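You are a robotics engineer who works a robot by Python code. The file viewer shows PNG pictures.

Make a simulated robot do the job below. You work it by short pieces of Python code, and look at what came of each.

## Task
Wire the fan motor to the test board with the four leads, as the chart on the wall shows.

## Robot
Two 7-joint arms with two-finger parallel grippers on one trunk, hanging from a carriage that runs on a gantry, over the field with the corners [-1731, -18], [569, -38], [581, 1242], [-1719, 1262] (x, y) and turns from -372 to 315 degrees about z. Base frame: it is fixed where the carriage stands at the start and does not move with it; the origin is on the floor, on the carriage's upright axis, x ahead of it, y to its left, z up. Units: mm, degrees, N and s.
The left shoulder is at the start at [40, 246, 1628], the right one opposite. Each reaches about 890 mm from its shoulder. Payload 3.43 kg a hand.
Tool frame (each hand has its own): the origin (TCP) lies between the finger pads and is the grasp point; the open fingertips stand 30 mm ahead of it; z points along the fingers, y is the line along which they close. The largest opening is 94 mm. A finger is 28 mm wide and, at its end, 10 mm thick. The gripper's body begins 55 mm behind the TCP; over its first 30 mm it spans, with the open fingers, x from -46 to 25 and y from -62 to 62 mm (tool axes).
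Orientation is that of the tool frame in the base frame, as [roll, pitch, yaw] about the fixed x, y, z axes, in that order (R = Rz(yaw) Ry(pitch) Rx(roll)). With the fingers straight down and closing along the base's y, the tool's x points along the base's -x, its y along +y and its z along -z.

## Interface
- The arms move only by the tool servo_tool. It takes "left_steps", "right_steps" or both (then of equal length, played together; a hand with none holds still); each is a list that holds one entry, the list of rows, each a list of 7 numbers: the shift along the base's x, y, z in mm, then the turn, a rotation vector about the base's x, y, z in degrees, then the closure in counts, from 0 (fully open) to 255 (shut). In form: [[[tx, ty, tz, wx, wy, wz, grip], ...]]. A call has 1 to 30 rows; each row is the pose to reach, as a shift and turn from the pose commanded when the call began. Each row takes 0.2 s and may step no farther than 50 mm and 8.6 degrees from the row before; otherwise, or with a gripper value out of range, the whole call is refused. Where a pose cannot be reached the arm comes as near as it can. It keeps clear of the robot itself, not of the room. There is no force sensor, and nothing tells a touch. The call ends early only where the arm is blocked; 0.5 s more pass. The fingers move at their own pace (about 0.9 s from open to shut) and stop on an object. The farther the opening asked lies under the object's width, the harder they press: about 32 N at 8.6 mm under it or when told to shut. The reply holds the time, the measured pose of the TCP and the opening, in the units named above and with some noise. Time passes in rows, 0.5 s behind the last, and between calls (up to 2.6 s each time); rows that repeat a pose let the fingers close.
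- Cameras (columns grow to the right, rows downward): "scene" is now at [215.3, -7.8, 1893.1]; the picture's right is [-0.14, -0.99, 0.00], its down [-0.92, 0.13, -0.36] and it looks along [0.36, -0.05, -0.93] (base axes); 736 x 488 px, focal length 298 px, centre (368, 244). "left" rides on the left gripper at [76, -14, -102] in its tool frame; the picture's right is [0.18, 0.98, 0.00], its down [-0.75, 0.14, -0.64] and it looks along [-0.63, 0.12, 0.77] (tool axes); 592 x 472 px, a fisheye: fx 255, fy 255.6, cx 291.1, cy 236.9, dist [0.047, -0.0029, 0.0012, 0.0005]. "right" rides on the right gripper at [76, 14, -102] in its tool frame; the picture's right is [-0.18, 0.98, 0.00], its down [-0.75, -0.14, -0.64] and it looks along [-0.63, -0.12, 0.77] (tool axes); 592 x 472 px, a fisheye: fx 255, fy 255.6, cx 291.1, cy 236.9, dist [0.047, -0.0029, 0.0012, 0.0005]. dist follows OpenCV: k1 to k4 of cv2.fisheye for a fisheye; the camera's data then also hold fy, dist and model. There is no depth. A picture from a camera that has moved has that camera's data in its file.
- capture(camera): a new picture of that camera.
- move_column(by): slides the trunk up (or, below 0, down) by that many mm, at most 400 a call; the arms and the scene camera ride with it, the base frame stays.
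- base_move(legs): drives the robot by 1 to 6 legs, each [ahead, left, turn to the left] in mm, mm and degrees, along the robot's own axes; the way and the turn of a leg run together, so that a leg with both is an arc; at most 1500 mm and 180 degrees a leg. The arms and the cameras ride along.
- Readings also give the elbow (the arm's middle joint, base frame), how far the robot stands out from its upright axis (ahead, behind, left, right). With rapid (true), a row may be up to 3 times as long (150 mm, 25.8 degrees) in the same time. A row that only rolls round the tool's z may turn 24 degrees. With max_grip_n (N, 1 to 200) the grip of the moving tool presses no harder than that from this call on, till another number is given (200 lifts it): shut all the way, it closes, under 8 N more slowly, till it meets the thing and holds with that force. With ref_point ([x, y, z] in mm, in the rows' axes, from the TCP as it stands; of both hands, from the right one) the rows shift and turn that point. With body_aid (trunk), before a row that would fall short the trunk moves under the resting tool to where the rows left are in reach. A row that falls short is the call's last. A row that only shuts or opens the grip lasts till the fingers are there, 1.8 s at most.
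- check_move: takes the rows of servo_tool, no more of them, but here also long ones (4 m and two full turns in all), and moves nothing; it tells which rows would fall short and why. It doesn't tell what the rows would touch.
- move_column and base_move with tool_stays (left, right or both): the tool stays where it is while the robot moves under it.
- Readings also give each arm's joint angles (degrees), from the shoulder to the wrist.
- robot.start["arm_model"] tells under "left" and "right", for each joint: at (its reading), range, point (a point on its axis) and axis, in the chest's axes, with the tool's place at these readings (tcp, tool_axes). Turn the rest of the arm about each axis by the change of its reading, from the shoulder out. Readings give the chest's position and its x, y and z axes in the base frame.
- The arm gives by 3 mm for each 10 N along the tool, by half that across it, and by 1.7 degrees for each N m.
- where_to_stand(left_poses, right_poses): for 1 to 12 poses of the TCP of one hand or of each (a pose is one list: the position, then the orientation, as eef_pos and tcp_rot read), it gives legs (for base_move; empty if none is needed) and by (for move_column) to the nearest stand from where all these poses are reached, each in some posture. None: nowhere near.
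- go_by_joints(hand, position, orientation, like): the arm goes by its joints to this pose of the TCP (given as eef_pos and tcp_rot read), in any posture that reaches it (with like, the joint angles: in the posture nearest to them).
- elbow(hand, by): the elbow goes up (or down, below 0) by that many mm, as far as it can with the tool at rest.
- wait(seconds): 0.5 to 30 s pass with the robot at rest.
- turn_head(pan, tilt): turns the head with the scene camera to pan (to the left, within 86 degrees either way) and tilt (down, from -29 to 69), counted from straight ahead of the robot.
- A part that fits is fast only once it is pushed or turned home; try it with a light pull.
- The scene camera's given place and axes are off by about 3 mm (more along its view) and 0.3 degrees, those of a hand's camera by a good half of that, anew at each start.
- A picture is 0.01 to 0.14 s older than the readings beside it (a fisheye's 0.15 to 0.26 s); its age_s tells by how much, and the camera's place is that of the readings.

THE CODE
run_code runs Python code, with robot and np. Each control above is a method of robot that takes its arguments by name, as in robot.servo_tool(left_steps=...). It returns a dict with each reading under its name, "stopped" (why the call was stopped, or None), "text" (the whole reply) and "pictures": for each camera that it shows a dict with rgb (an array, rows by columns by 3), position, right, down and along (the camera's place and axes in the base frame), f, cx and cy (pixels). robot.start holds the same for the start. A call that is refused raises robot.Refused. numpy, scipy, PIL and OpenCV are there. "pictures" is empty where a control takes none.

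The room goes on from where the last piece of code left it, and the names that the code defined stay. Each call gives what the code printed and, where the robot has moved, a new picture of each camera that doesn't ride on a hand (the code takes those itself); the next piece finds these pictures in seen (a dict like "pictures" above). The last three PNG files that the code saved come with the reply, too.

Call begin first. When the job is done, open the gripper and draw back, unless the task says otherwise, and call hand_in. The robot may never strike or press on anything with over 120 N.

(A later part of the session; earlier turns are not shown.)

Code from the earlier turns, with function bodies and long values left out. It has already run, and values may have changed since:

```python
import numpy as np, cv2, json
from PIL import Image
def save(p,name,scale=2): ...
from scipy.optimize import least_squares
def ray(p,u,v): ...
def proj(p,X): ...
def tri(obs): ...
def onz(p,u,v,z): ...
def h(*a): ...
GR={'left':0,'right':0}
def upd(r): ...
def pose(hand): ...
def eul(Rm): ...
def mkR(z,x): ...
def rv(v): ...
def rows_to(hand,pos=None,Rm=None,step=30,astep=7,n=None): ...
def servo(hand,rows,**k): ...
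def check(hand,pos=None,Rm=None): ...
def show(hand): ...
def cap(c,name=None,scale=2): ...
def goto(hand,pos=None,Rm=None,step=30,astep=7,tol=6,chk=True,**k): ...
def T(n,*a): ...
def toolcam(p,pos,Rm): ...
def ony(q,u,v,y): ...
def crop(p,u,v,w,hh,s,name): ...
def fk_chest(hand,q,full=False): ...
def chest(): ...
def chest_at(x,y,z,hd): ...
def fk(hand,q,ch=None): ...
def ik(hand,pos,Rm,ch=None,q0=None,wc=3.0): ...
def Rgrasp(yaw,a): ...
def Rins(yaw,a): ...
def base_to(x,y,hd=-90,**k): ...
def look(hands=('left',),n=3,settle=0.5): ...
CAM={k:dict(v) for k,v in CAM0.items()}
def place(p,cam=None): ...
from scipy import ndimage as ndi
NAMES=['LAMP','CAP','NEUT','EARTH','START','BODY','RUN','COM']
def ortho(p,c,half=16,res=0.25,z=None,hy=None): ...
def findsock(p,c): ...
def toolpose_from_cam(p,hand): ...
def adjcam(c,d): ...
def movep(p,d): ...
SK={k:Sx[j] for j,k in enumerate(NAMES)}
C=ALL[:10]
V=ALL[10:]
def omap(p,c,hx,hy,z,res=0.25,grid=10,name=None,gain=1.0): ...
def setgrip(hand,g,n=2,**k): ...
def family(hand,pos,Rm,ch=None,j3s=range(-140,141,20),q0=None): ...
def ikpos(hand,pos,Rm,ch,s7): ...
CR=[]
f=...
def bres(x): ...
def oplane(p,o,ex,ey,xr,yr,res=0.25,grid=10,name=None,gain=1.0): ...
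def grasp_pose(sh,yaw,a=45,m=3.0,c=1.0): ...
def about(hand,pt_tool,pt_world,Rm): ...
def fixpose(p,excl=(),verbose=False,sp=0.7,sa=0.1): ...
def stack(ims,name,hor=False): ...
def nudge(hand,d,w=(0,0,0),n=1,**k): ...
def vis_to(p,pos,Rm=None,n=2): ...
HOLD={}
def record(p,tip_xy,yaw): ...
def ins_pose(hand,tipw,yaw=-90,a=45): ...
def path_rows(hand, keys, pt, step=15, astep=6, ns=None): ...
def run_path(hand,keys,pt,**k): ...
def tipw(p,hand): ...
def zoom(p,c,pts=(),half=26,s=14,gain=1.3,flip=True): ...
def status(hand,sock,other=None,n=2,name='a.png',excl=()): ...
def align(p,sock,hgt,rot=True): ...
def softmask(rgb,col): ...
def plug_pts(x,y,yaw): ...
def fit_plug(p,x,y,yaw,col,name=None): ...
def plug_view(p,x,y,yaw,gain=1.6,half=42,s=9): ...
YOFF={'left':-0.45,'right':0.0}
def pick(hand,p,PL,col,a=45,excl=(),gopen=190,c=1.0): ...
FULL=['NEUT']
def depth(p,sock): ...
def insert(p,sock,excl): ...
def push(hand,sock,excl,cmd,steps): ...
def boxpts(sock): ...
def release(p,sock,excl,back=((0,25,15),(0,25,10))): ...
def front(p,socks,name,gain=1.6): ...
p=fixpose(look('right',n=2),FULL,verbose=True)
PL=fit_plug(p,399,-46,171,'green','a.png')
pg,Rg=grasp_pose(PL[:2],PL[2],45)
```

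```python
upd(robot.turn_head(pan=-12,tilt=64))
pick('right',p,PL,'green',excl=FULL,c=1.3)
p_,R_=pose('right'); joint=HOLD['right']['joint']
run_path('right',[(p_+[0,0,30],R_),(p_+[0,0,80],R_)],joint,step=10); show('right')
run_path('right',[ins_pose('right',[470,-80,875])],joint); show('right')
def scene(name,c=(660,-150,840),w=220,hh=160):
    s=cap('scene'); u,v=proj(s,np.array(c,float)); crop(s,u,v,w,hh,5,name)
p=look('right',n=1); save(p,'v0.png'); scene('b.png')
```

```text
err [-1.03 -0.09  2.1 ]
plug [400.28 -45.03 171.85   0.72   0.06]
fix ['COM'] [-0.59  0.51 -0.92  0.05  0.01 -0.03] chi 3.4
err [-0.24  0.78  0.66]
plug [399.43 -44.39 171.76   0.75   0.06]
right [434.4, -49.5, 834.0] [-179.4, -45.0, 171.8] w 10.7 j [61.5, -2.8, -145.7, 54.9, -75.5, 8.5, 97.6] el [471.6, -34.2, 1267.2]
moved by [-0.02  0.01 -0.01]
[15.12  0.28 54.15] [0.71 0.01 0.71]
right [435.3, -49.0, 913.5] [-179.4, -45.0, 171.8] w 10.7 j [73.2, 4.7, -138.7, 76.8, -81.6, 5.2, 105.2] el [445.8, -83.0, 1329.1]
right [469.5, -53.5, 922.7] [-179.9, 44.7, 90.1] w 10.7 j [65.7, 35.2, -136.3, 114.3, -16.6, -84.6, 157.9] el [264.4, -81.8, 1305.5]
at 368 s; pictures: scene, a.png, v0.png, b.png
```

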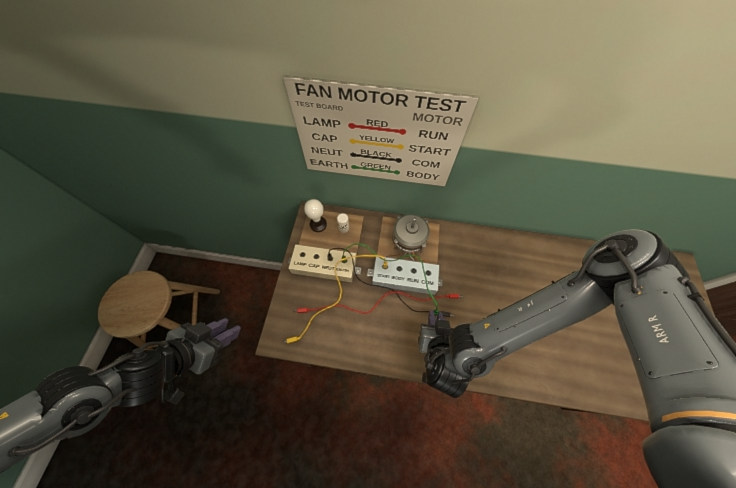

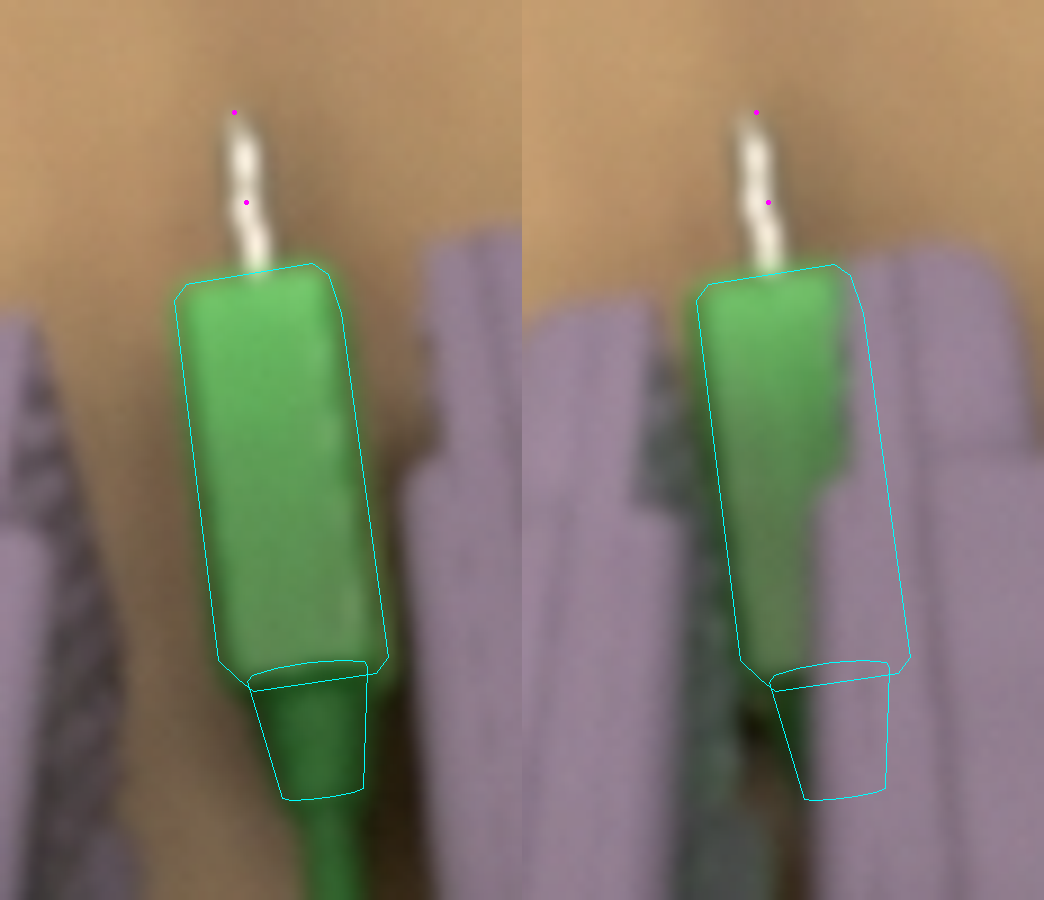

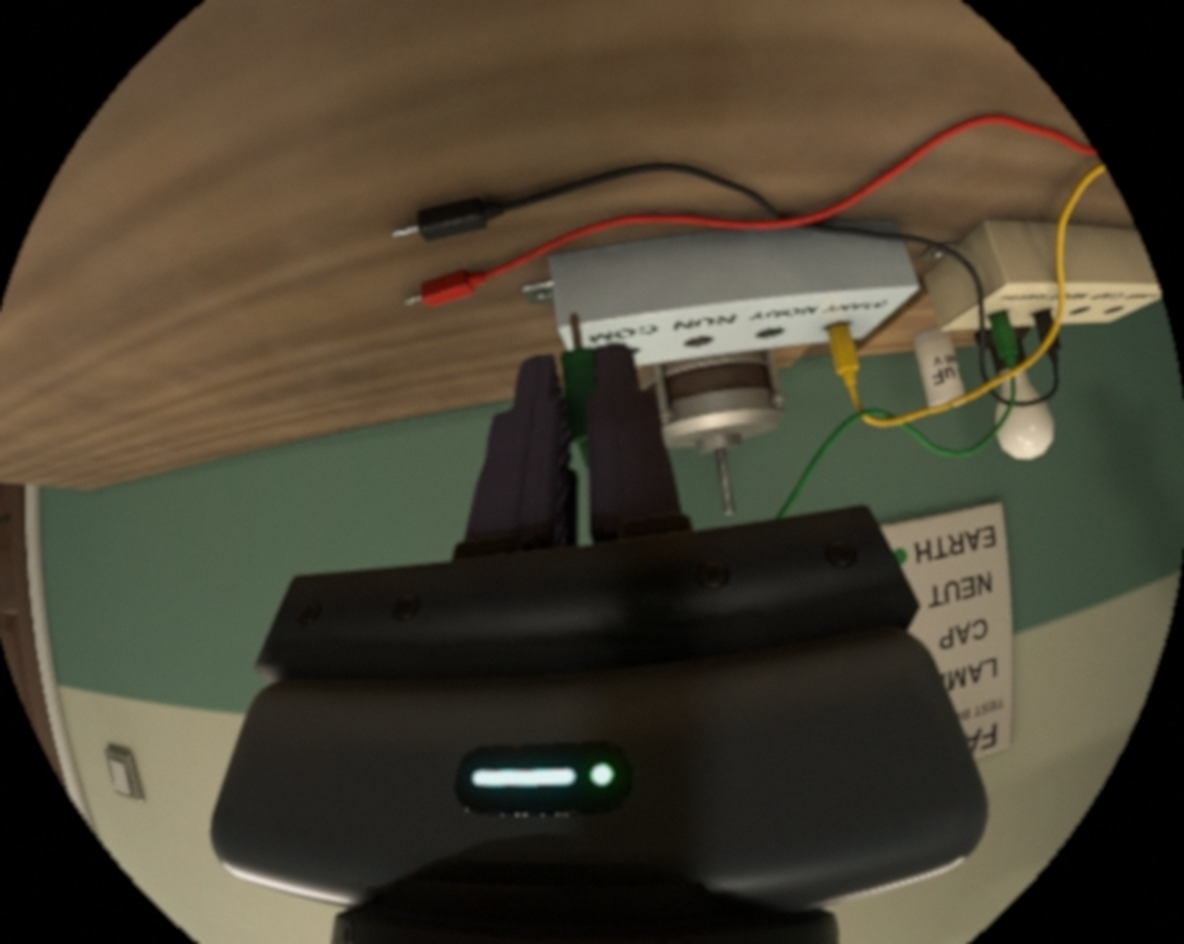

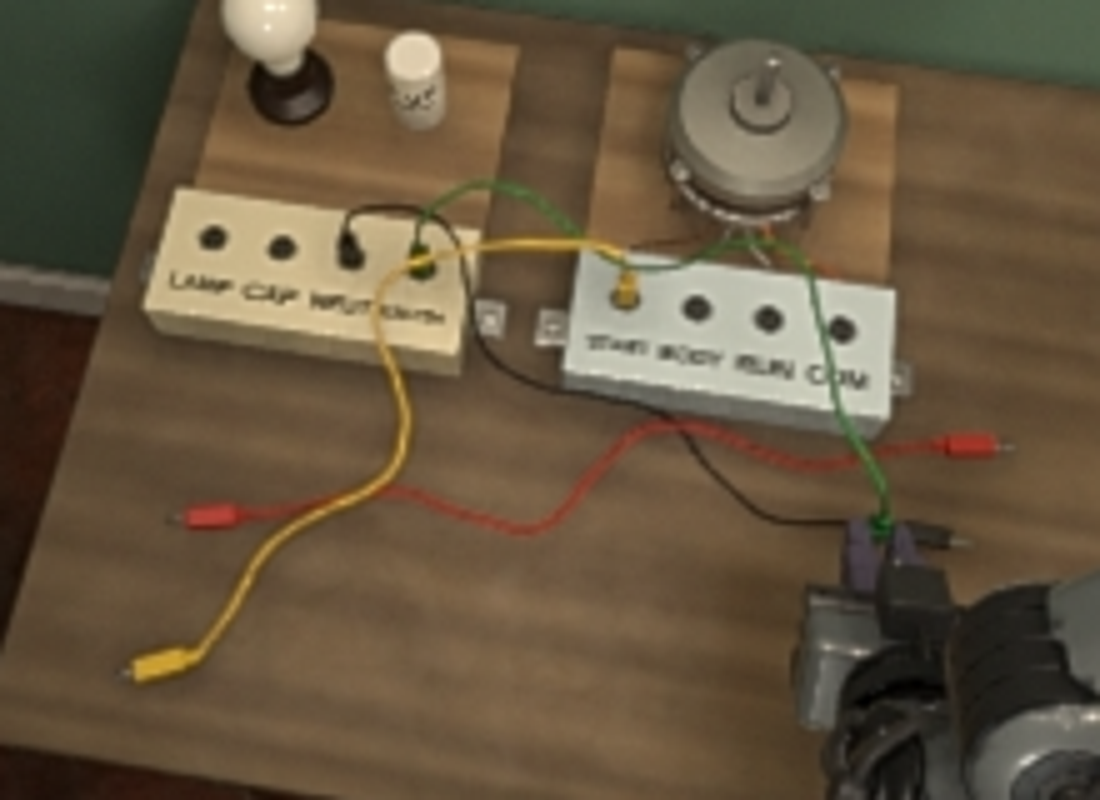

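```python
run_path('right',[ins_pose('right',[560,-110,868]),ins_pose('right',[573,-175,866])],joint,step=10); show('right')
p=look('right',n=1); save(p,'v0.png'); scene('b.png')
```

```text
right [572.6, -146.2, 915.7] [179.9, 45.2, 90.0] w 10.7 j [54.9, 31.0, -109.6, 95.8, -20.3, -75.5, 140.0] el [288.4, -59.7, 1263.4]
at 373 s; pictures: scene, v0.png, b.png
```

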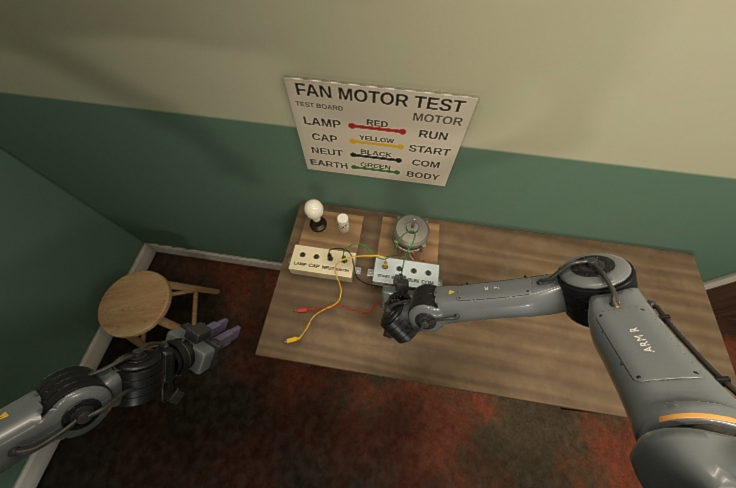

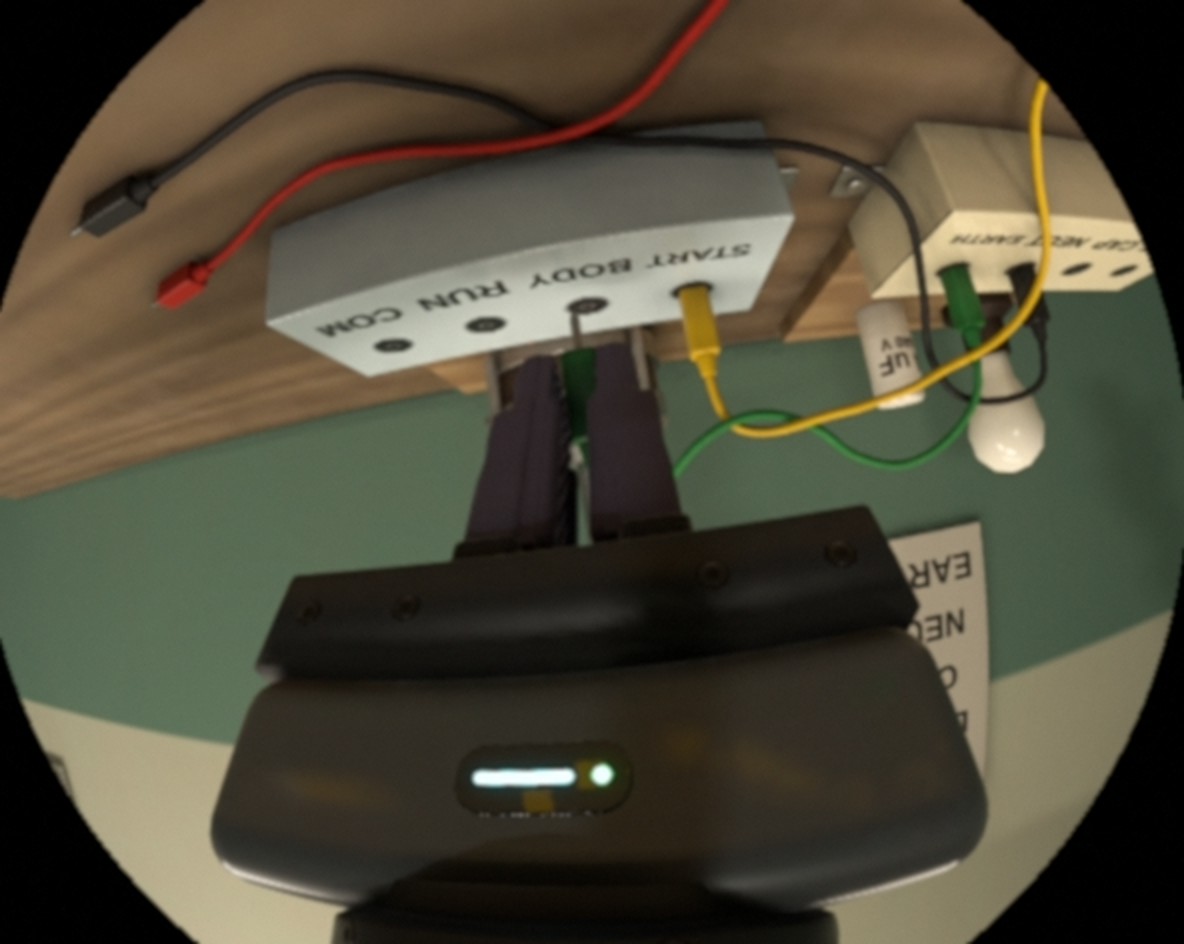

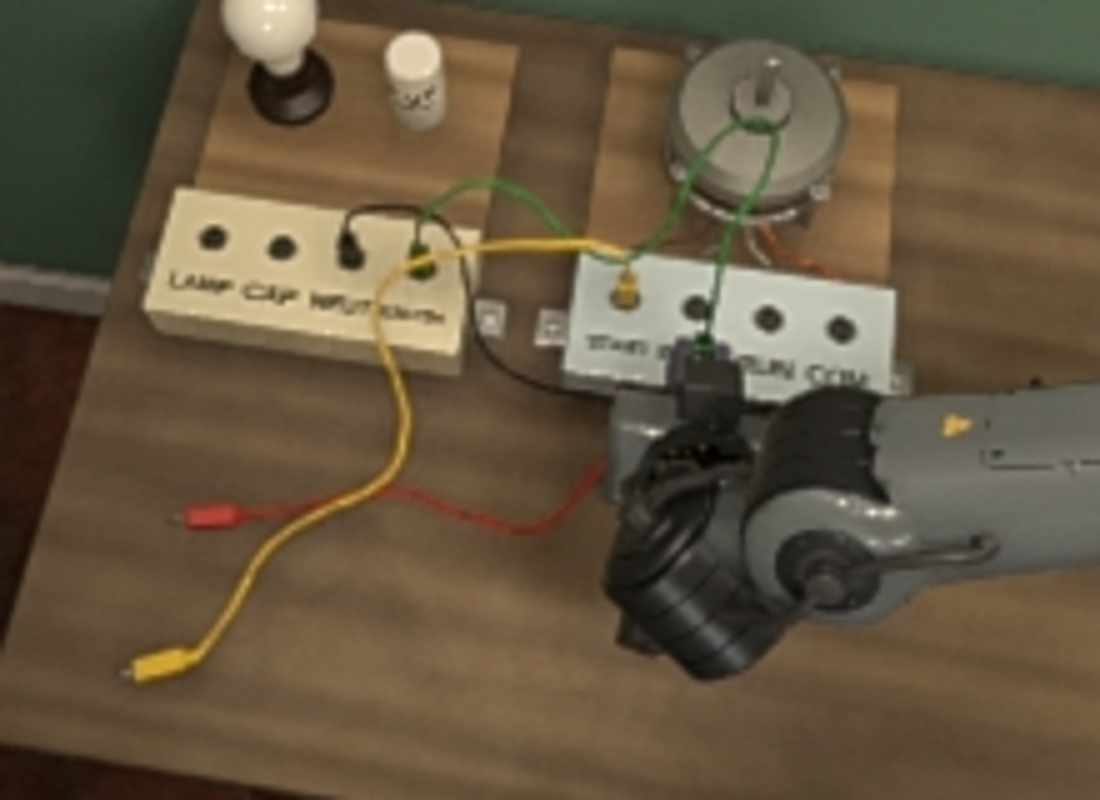

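```python
def approach(hand,sock,excl,a=45,yaw=-90):
    joint=HOLD[hand]['joint']
    run_path(hand,[ins_pose(hand,SK[sock]+[0,8,18],yaw,a),ins_pose(hand,SK[sock]+[0,0,9],yaw,a)],joint,step=10); show(hand)
    p=status(hand,sock,excl=excl,n=1); align(p,sock,3.5)
    p=status(hand,sock,excl=excl,n=2)
    if np.linalg.norm((tipw(p,hand)[0]-SK[sock])[:2])>0.7:
        align(p,sock,2.5); p=status(hand,sock,excl=excl,n=2)
    return p
p=approach('right','BODY',FULL); scene('b.png')
```

```text
right [574.6, -194.1, 902.9] [179.8, 45.1, 90.0] w 10.7 j [56.9, 29.4, -110.2, 87.8, -19.4, -68.0, 138.8] el [298.5, -68.6, 1269.5]
fix ['RUN', 'COM'] [-0.3   0.78  0.08  0.02 -0.06 -0.07] chi 3.1
tip-socket [-1.18 -2.35  9.56] axis tilt deg [ 0.13 -0.2 ] w 10.7
fix ['RUN', 'COM'] [-0.37 -0.1  -1.41  0.01 -0.04  0.02] chi 4.9
tip-socket [0.79 1.27 3.67] axis tilt deg [ 0.11 -0.21] w 10.7
fix ['RUN', 'COM'] [-0.08 -0.44 -1.12  0.   -0.1   0.  ] chi 4.7
tip-socket [-0.29 -0.19  2.56] axis tilt deg [ 0.17 -0.22] w 10.7
at 380 s; pictures: scene, a.png, b.png
```

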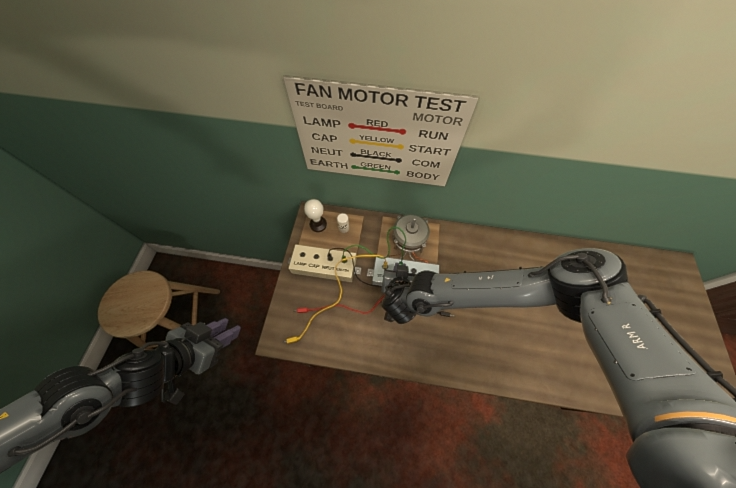

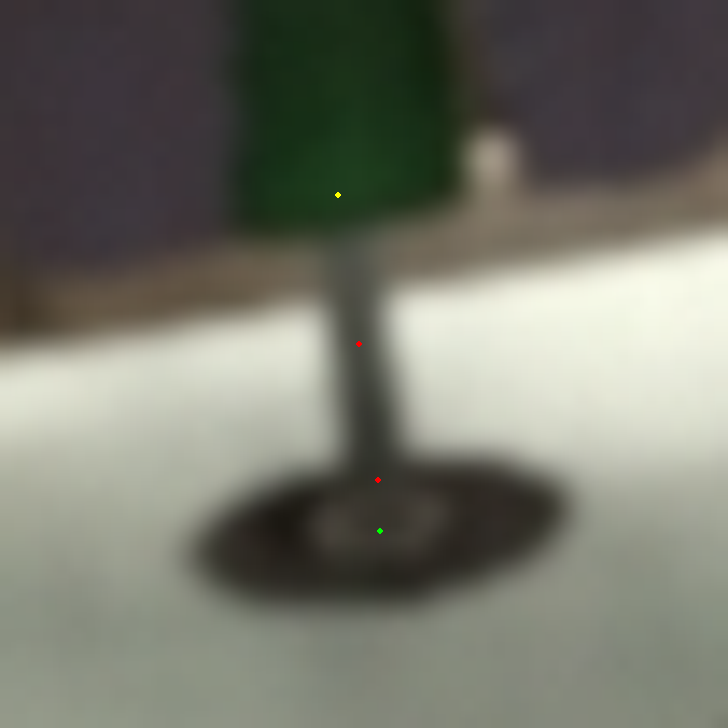

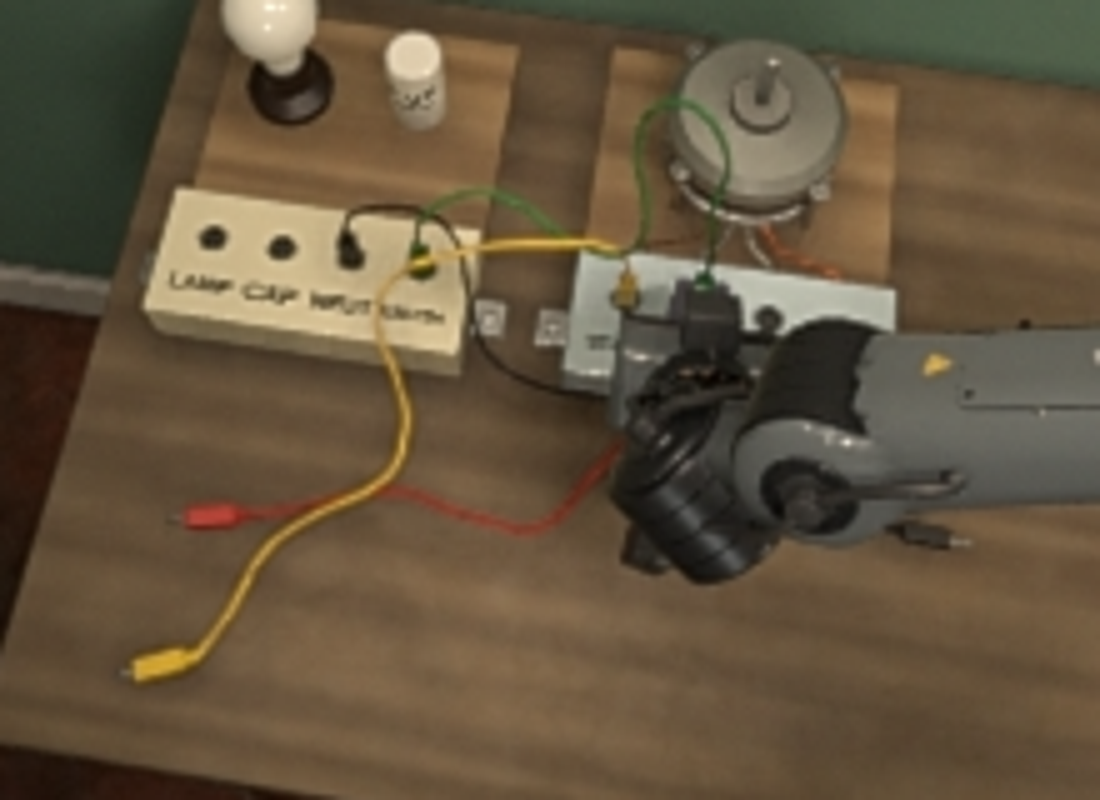

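```python
def enter(p,sock,excl):
    hand=p['hand']; nudge(hand,[0,0,-4-depth(p,sock)],n=3); p=status(hand,sock,excl=excl,n=1,name='c.png')
    if depth(p,sock)>-2.4: print('LAGS at entry'); p['cmd']=-4; return p
    return push(hand,sock,excl,-4,(-4,-4,-3.5,-2.5,-1.5))
p=enter(p,'BODY',FULL)
```

```text
fix ['RUN', 'COM'] [ 0.12 -0.05 -1.55  0.01 -0.08  0.01] chi 5.8
tip-socket [ 0.1  -0.37 -3.62] axis tilt deg [ 0.08 -0.31] w 10.7
fix ['RUN', 'COM'] [-0.12 -0.76  0.24 -0.01 -0.07  0.01] chi 2.6
tip-socket [-0.04 -0.5  -7.32] axis tilt deg [ 0.15 -0.33] w 10.7
   commanded -8
fix ['RUN', 'COM'] [ 0.06 -0.89  0.19 -0.01 -0.08  0.02] chi 3.0
tip-socket [-0.   -0.59 -9.32] axis tilt deg [ 0.08 -0.64] w 10.7
   commanded -12
fix ['RUN', 'COM'] [-0.77 -0.49 -1.35  0.01 -0.1   0.02] chi 7.3
tip-socket [ -0.06  -0.7  -12.68] axis tilt deg [ 0.1  -0.41] w 10.7
   commanded -15.5
fix ['RUN', 'COM'] [ 0.58 -0.69 -0.86 -0.   -0.04  0.04] chi 3.6
tip-socket [  0.2   -0.36 -13.94] axis tilt deg [-0.04 -0.72] w 10.7
   commanded -18.0
fix ['RUN', 'COM'] [ 0.61 -0.85 -0.94 -0.   -0.03  0.05] chi 4.6
tip-socket [  0.18  -0.5  -13.96] axis tilt deg [-0.05 -0.82] w 10.7
   commanded -19.5
at 391 s; pictures: scene, c.png, a.png
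```

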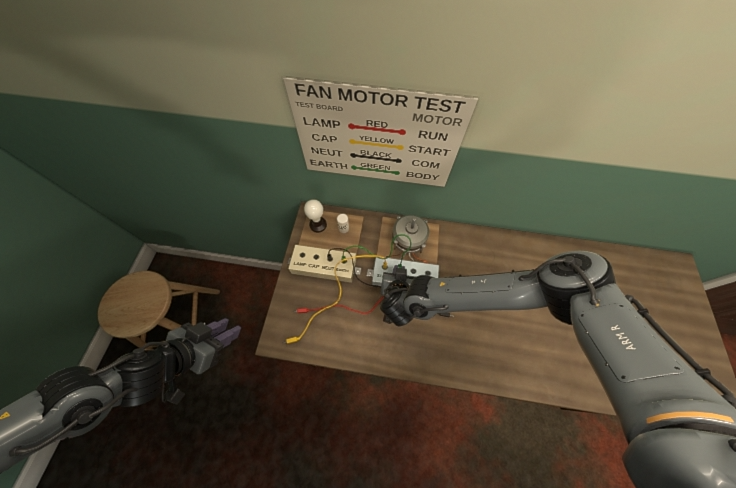

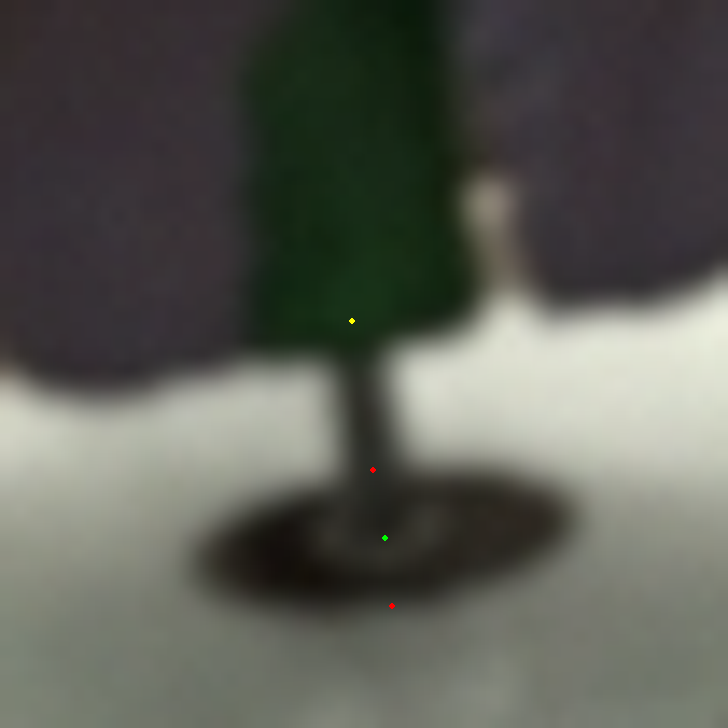

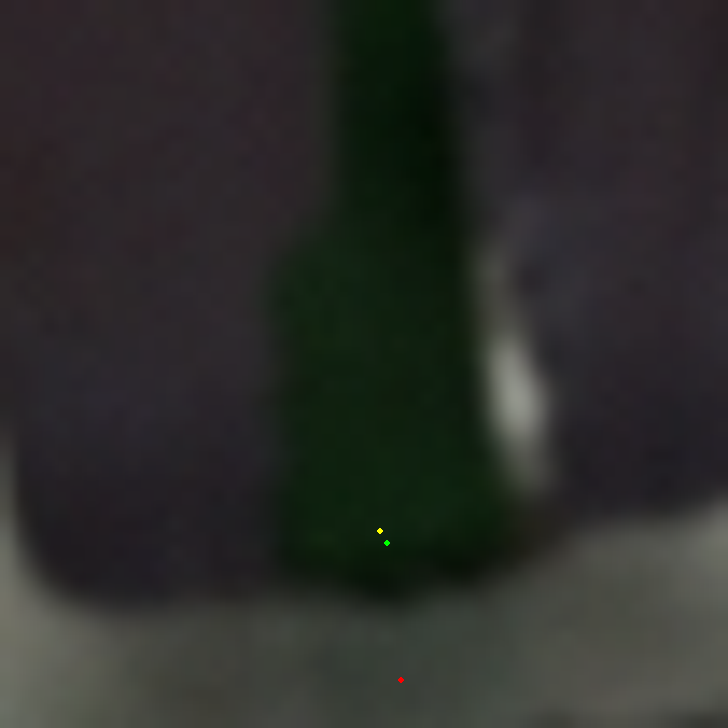

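```python
p=release(p,'BODY',FULL,back=((0,25,15),(0,30,15))); FULL.append('BODY')
front(p,['START','BODY'],'a.png',gain=1.5); save(p,'v0.png'); pRel=p
# label landmarks from the sharp top views
LM=[]
for k in NAMES:
    ref=V[3] if SK[k][0]>700 else V[5]
    for dx in (-10,10):
        c=SK[k]+[dx,31,-0.6]
        im,X,Y,uv=ortho(ref,c,11,0.25,hy=9); LM.append((k,c,im.mean(2),ref))
I=[Image.fromarray(np.clip(l[2],0,255).astype(np.uint8)).convert('RGB') for l in LM]; stack(I,'b.png',hor=True)
def findlm(p,l):
    k,c,ref,rp=l
    im,X,Y,uv=ortho(p,c,15,0.25,hy=15); g=im.mean(2)
    if uv[...,0].min()<3 or uv[...,0].max()>588 or uv[...,1].min()<3 or uv[...,1].max()>468: return None
    d=p['position']-c; dist=np.linalg.norm(d); sx=dist/255*0.6/0.25; sy=sx*dist/abs(d[2])
    if sy>16: return None
    big=ortho(rp,c,20,0.25,hy=22)[0].mean(2); t=ndi.gaussian_filter(big,(sy,sx))[52:-52,36:-36]
    m=cv2.matchTemplate(g.astype(np.float32),t.astype(np.float32),cv2.TM_CCOEFF_NORMED); j,i=np.unravel_index(m.argmax(),m.shape)
    if m.max()<0.9 or not(0<j<m.shape[0]-1 and 0<i<m.shape[1]-1): return None
    f=lambda a,b,c_:(a-c_)/(2*(a-2*b+c_))
    di=i+f(*m[j,i-1:i+2])-(m.shape[1]-1)/2; dj=j+f(*m[j-1:j+2,i])-(m.shape[0]-1)/2
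    off=np.array([-di*.25,dj*.25,0]); return proj(p,c+off),off,m.max()
for q in (C[1],C[2],C[4],C[5],fixpose(place(CR[1])),fixpose(place(CR[2]))):
    print([(l[0],np.round(f[0]-proj(q,l[1]),2).tolist()) for l in LM if (f:=findlm(q,l))])
```

```text
fix ['RUN', 'COM'] [ 0.64 -0.84 -0.9  -0.   -0.1   0.03] chi 5.7
tip-socket [  0.22  -0.39 -13.91] axis tilt deg [-0.11 -0.22] w 10.7
   pulled 1 mm: depth -13.91 was -13.96
right [575.7, -190.8, 879.4] [-179.8, 44.8, 90.0] w 26.0 j [55.3, 26.8, -112.2, 82.8, -16.2, -66.0, 138.1] el [313.3, -59.5, 1258.7]
fix ['CAP', 'RUN', 'COM'] [ 0.14 -0.08 -1.08  0.03 -0.07  0.08] chi 5.4
[('BODY', [-0.09, 0.6]), ('RUN', [0.01, 0.69]), ('RUN', [-0.04, 0.8]), ('COM', [0.12, 0.85]), ('COM', [0.08, 0.9])]
[('BODY', [-0.29, 0.75]), ('RUN', [-0.32, 0.75]), ('RUN', [-0.41, 0.87]), ('COM', [-0.2, 0.88]), ('COM', [-0.22, 0.99])]
[('CAP', [0.2, 0.88]), ('NEUT', [0.14, 0.98]), ('NEUT', [0.14, 0.93]), ('EARTH', [0.41, 1.01]), ('EARTH', [0.29, 1.1]), ('BODY', [-0.48, 0.82])]
[('LAMP', [-0.07, 0.94]), ('CAP', [-0.12, 0.95]), ('NEUT', [-0.22, 0.97]), ('NEUT', [-0.25, 0.97]), ('EARTH', [-0.19, 0.96]), ('EARTH', [-0.19, 1.03])]
[('BODY', [0.27, 0.68]), ('RUN', [0.14, 0.61]), ('RUN', [0.3, 0.74]), ('COM', [0.08, 0.8]), ('COM', [0.19, 0.89])]
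[('BODY', [0.03, 0.7]), ('RUN', [-0.09, 0.5]), ('COM', [0.04, 0.7]), ('COM', [0.06, 0.78])]
at 399 s; pictures: scene, a.png, v0.png, b.png
```

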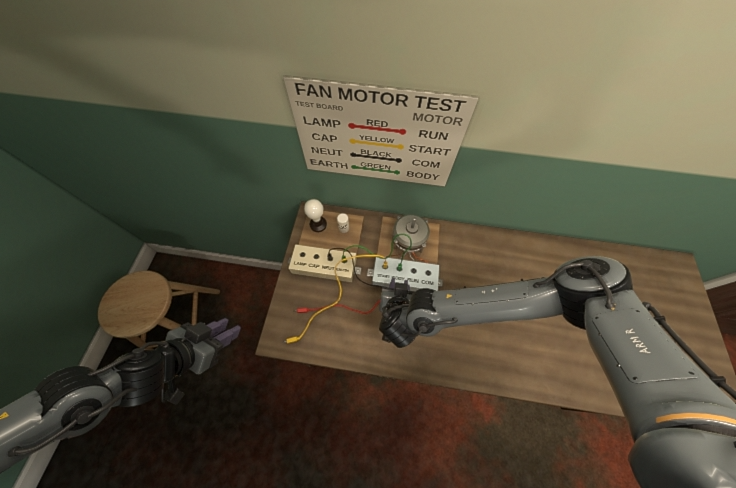

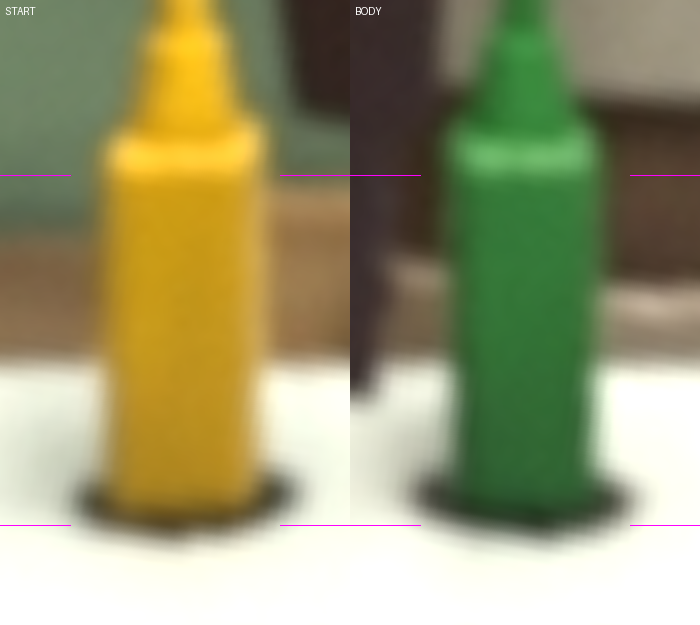

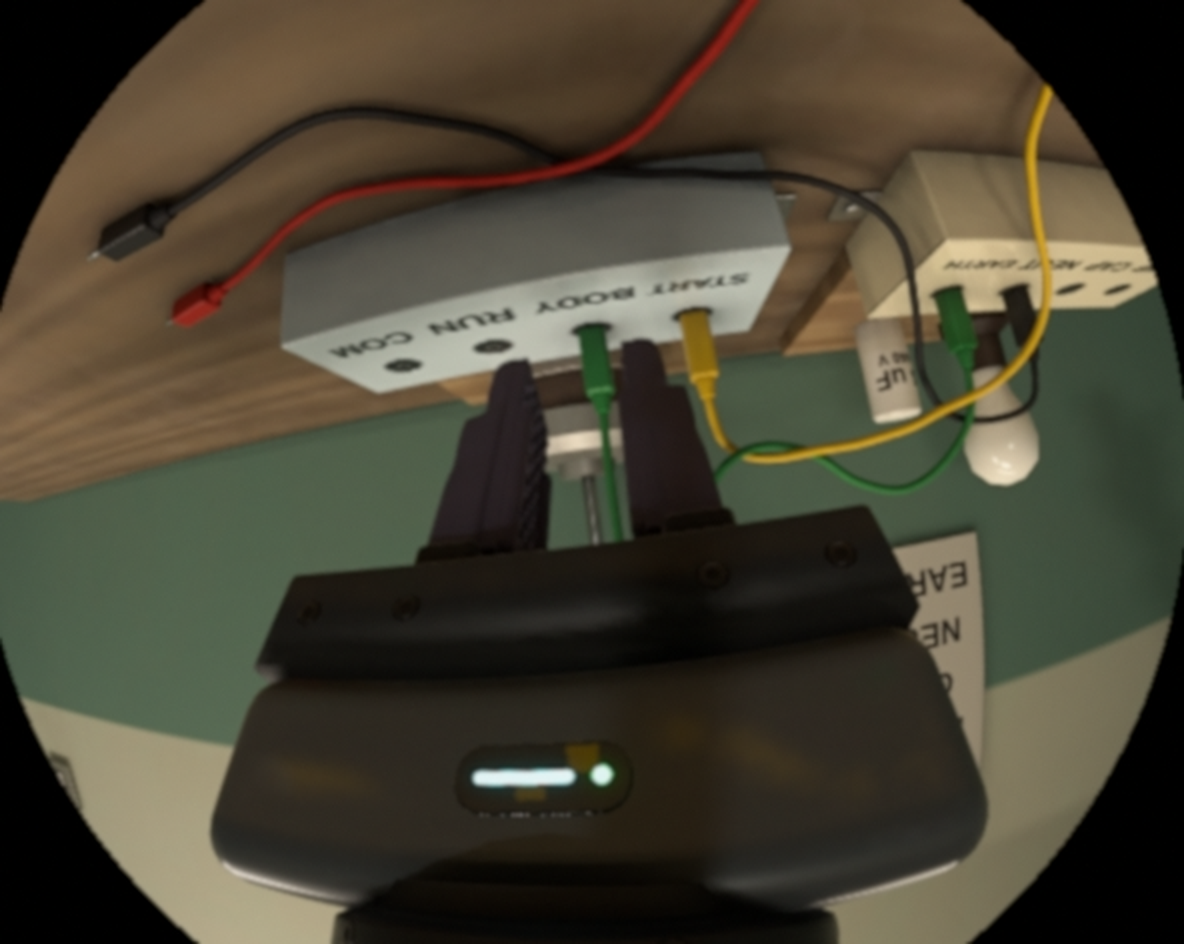

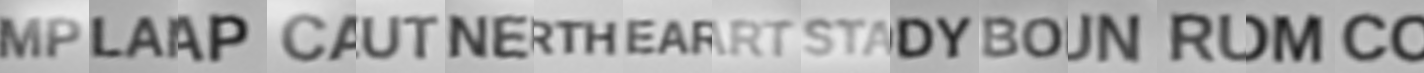

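```python
LM=[(k,c+[0,0,0.55],r_,rp) for k,c,r_,rp in LM]
for q in (C[2],C[5],fixpose(place(CR[1]))):
    print([(l[0],np.round(f[0]-proj(q,l[1]),2).tolist()) for l in LM if (f:=findlm(q,l))])
def fixpose(p,excl=(),verbose=False,sp=0.8,sa=0.1):
    ob=[]
    for k in NAMES:
        if k in excl: continue
        f=findsock(p,SK[k])
        if f and f[2][1]-f[2][0]<0.5 and np.linalg.norm(f[1]-SK[k])<7: ob.append((k,SK[k],f[0],0.07))
    def solve(ob):
        def res(d):
            q=place(movep(p,d)); return np.r_[np.ravel([(proj(q,X)-uv)/s for k,X,uv,s in ob]),d[:3]/sp,d[3:]/sa]
        o=least_squares(res,np.zeros(6),loss='soft_l1',f_scale=2.0); return o,place(movep(p,o.x))
    o,q=solve(ob)
    ob+=[(l[0].lower(),l[1],f[0],0.13) for l in LM if (f:=findlm(q,l))]
    o,q=solve(ob); q['d']=o.x; q['used']=[k[0] for k in ob]
    if verbose: print('fix',q['used'],o.x,'chi',round(2*o.cost,1))
    return q
fixpose(place(movep(pRel,-pRel['d'])),FULL,True)
GR['right']=170
goto('right',[480,-90,950]); show('right')
A=36
pg,Rg=grasp_pose([378,-172],190,A); print(pg)
run_path('right',[(np.array([400,-130,940.]),Rg)],np.zeros(3)); show('right')
goto('right',pg+[0,0,30],Rg,step=12); show('right')
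p=fixpose(look('right',n=2),FULL,verbose=True); PL=fit_plug(p,378,-172,190,'red','a.png'); save(p,'v0.png'); scene('b.png',(560,-150,840))
pg,Rg=grasp_pose(PL[:2],PL[2],A); print(check('right',pg,Rg))
```

```text
[('BODY', [-0.03, -0.12]), ('RUN', [-0.08, -0.12]), ('RUN', [-0.17, 0.0]), ('COM', [-0.02, 0.07]), ('COM', [-0.02, 0.14])]
[('LAMP', [0.15, 0.22]), ('CAP', [0.03, 0.08]), ('NEUT', [-0.13, 0.09]), ('NEUT', [-0.12, 0.1]), ('EARTH', [-0.12, 0.12]), ('EARTH', [-0.12, 0.16])]
[('BODY', [0.13, -0.11]), ('RUN', [-0.05, -0.17]), ('RUN', [0.14, -0.06]), ('COM', [-0.18, 0.06]), ('COM', [-0.06, 0.16])]
fix ['CAP', 'RUN', 'COM', 'run', 'run'] [ 0.32 -0.05 -0.93  0.08 -0.05  0.04] chi 9.5
right [478.3, -87.0, 950.8] [-180.0, 44.8, 90.0] w 30.8 j [65.7, 41.7, -128.9, 116.1, -13.0, -81.9, 145.7] el [231.4, -71.7, 1315.5]
[ 409.47 -166.45  833.5 ]
right [403.6, -133.7, 937.6] [-179.6, -36.0, -170.3] w 30.8 j [78.1, 20.2, -131.6, 85.4, -79.8, -14.7, 83.6] el [364.1, -109.3, 1363.2]
right [409.6, -164.8, 863.4] [179.6, -36.0, -170.0] w 30.8 j [68.3, 12.8, -133.6, 61.3, -72.0, -11.5, 71.1] el [399.2, -84.9, 1303.9]
fix [] [0. 0. 0. 0. 0. 0.] chi 0.0
plug [ 381.77 -169.69  188.28    0.99   -0.01]
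every row is in reach
at 408 s; pictures: scene, a.png, v0.png, b.png
```

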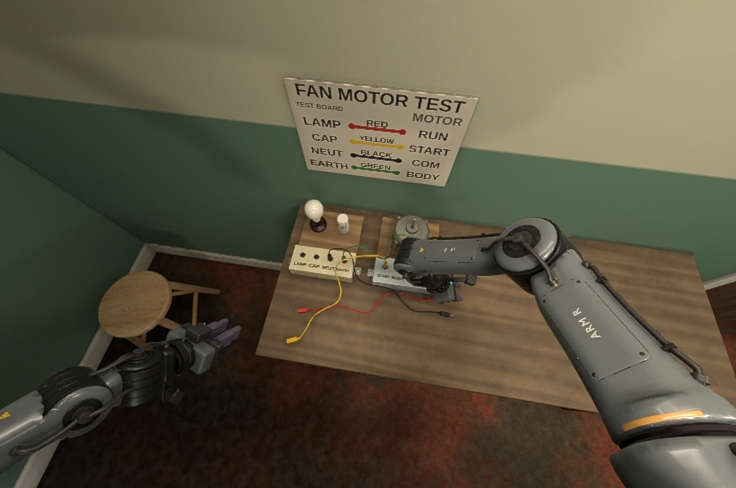

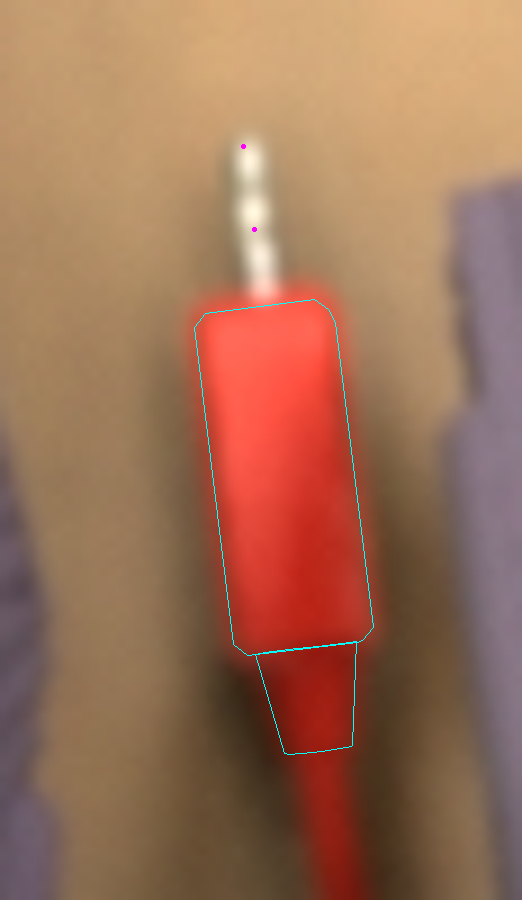

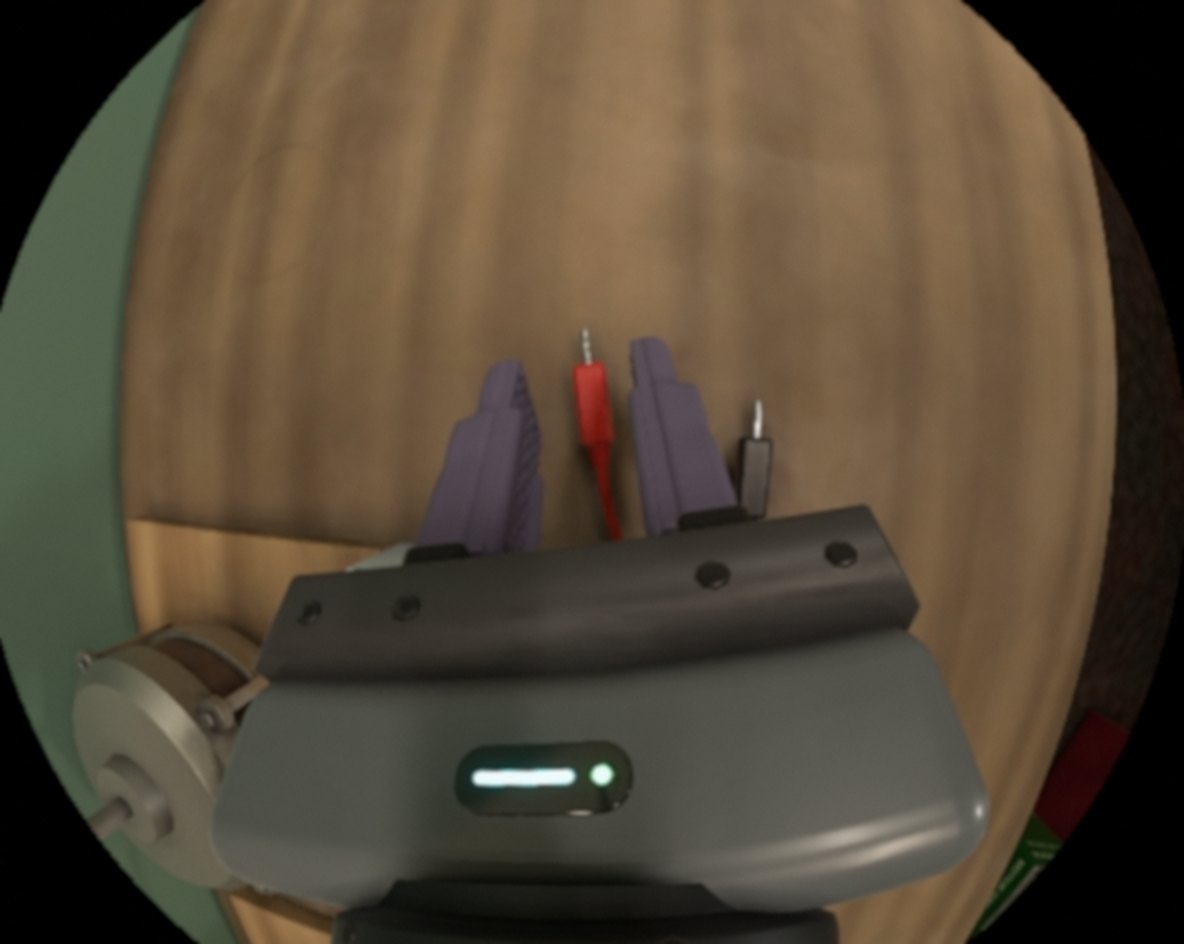

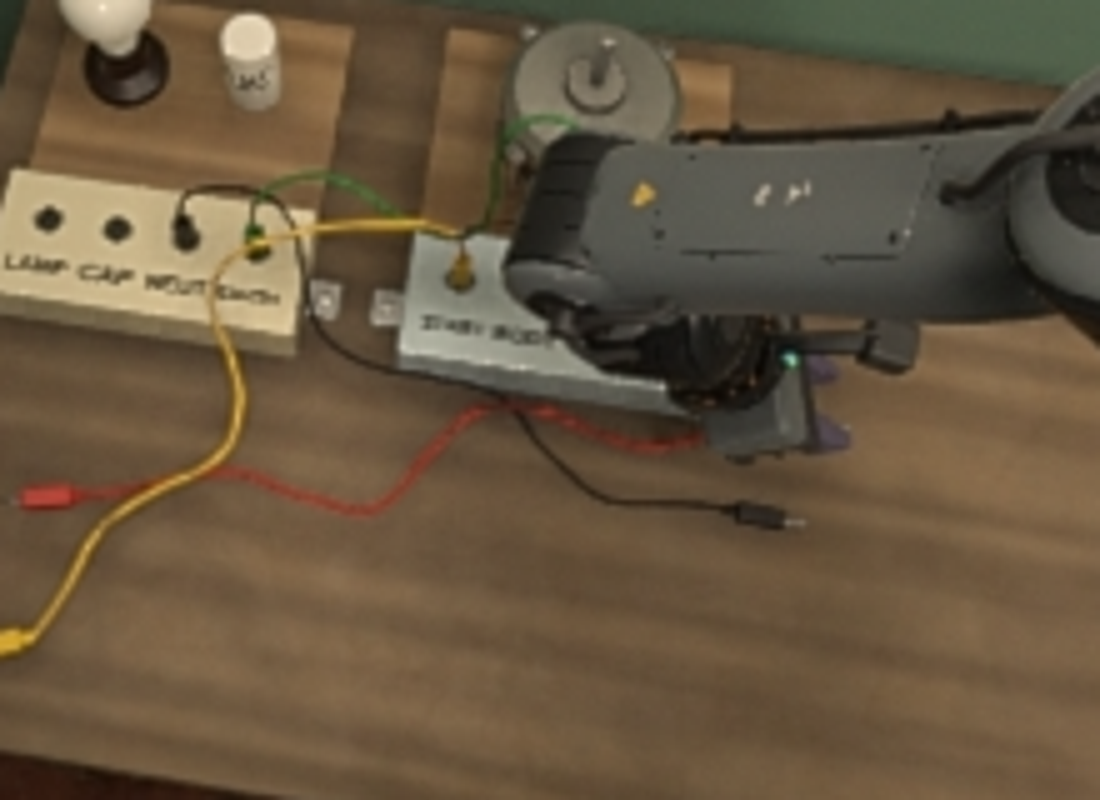

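```python
pick('right',p,PL,'red',a=A,excl=FULL,c=1.9)
```

```text
err [-0.1  -1.01  3.  ]
plug [ 381.16 -170.73  189.16    0.78   -0.04]
fix [] [0. 0. 0. 0. 0. 0.] chi 0.0
err [-1.46 -0.16  0.9 ]
plug [ 380.09 -170.94  189.28    0.76   -0.02]
right [411.3, -165.8, 835.3] [-180.0, -35.8, -171.0] w 10.9 j [63.2, 10.3, -132.0, 52.3, -70.5, -12.0, 67.5] el [413.4, -65.8, 1277.3]
moved by [0.05 0.   0.  ]
[19.78 -0.37 51.01] [ 0.81 -0.01  0.58]
at 416 s; pictures: scene, a.png
```

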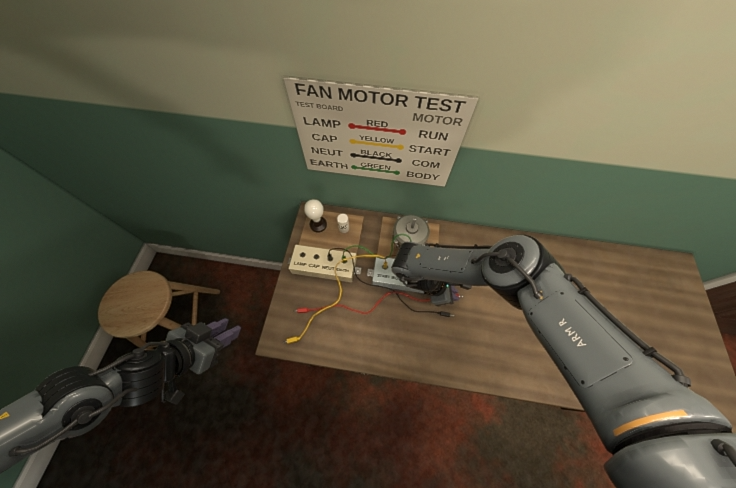

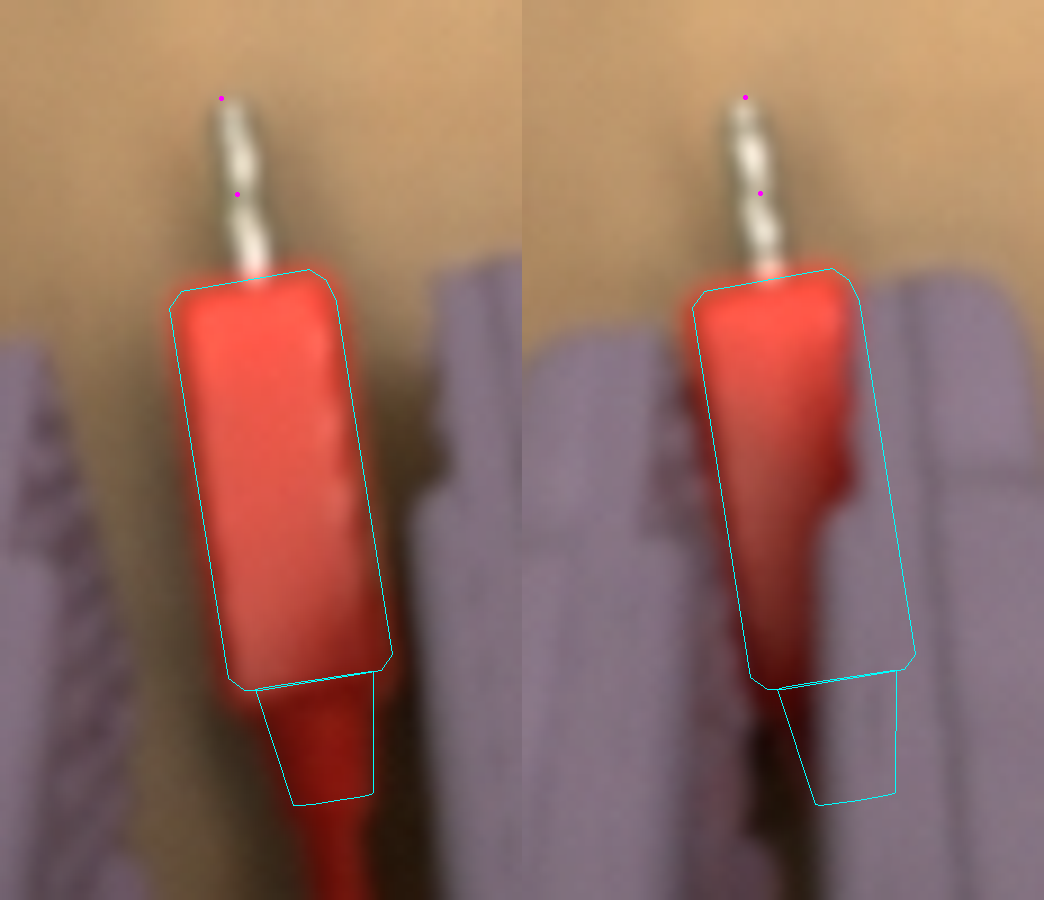

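```python
H=HOLD['right']; d=H['tip']-CAM['right']['position']; H['tip']=H['tip']-0.5*d/np.linalg.norm(d); H['tip'][1]=YOFF['right']
p_,R_=pose('right'); joint=H['joint']
run_path('right',[(p_+[0,0,30],R_),(p_+[-5,25,85],R_)],joint,step=10); show('right')
run_path('right',[ins_pose('right',[450,-130,875],a=A)],joint); show('right')
run_path('right',[ins_pose('right',[520,-170,868],a=A)],joint,step=10); show('right')
p=look('right',n=1); save(p,'v0.png'); scene('b.png')
```

```text
right [408.6, -140.0, 920.2] [-180.0, -35.8, -171.0] w 10.9 j [74.3, 19.6, -128.6, 79.0, -80.1, -15.8, 80.0] el [365.5, -101.1, 1341.0]
right [449.2, -102.5, 919.9] [180.0, 53.6, 90.0] w 10.9 j [55.4, 31.0, -147.6, 100.0, 84.5, -79.3, 73.0] el [272.9, -53.1, 1256.3]
right [518.3, -138.8, 914.3] [179.8, 54.6, 89.7] w 10.9 j [49.0, 31.3, -126.7, 93.5, 62.4, -76.5, 77.6] el [275.9, -36.9, 1234.6]
at 427 s; pictures: scene, v0.png, b.png
```

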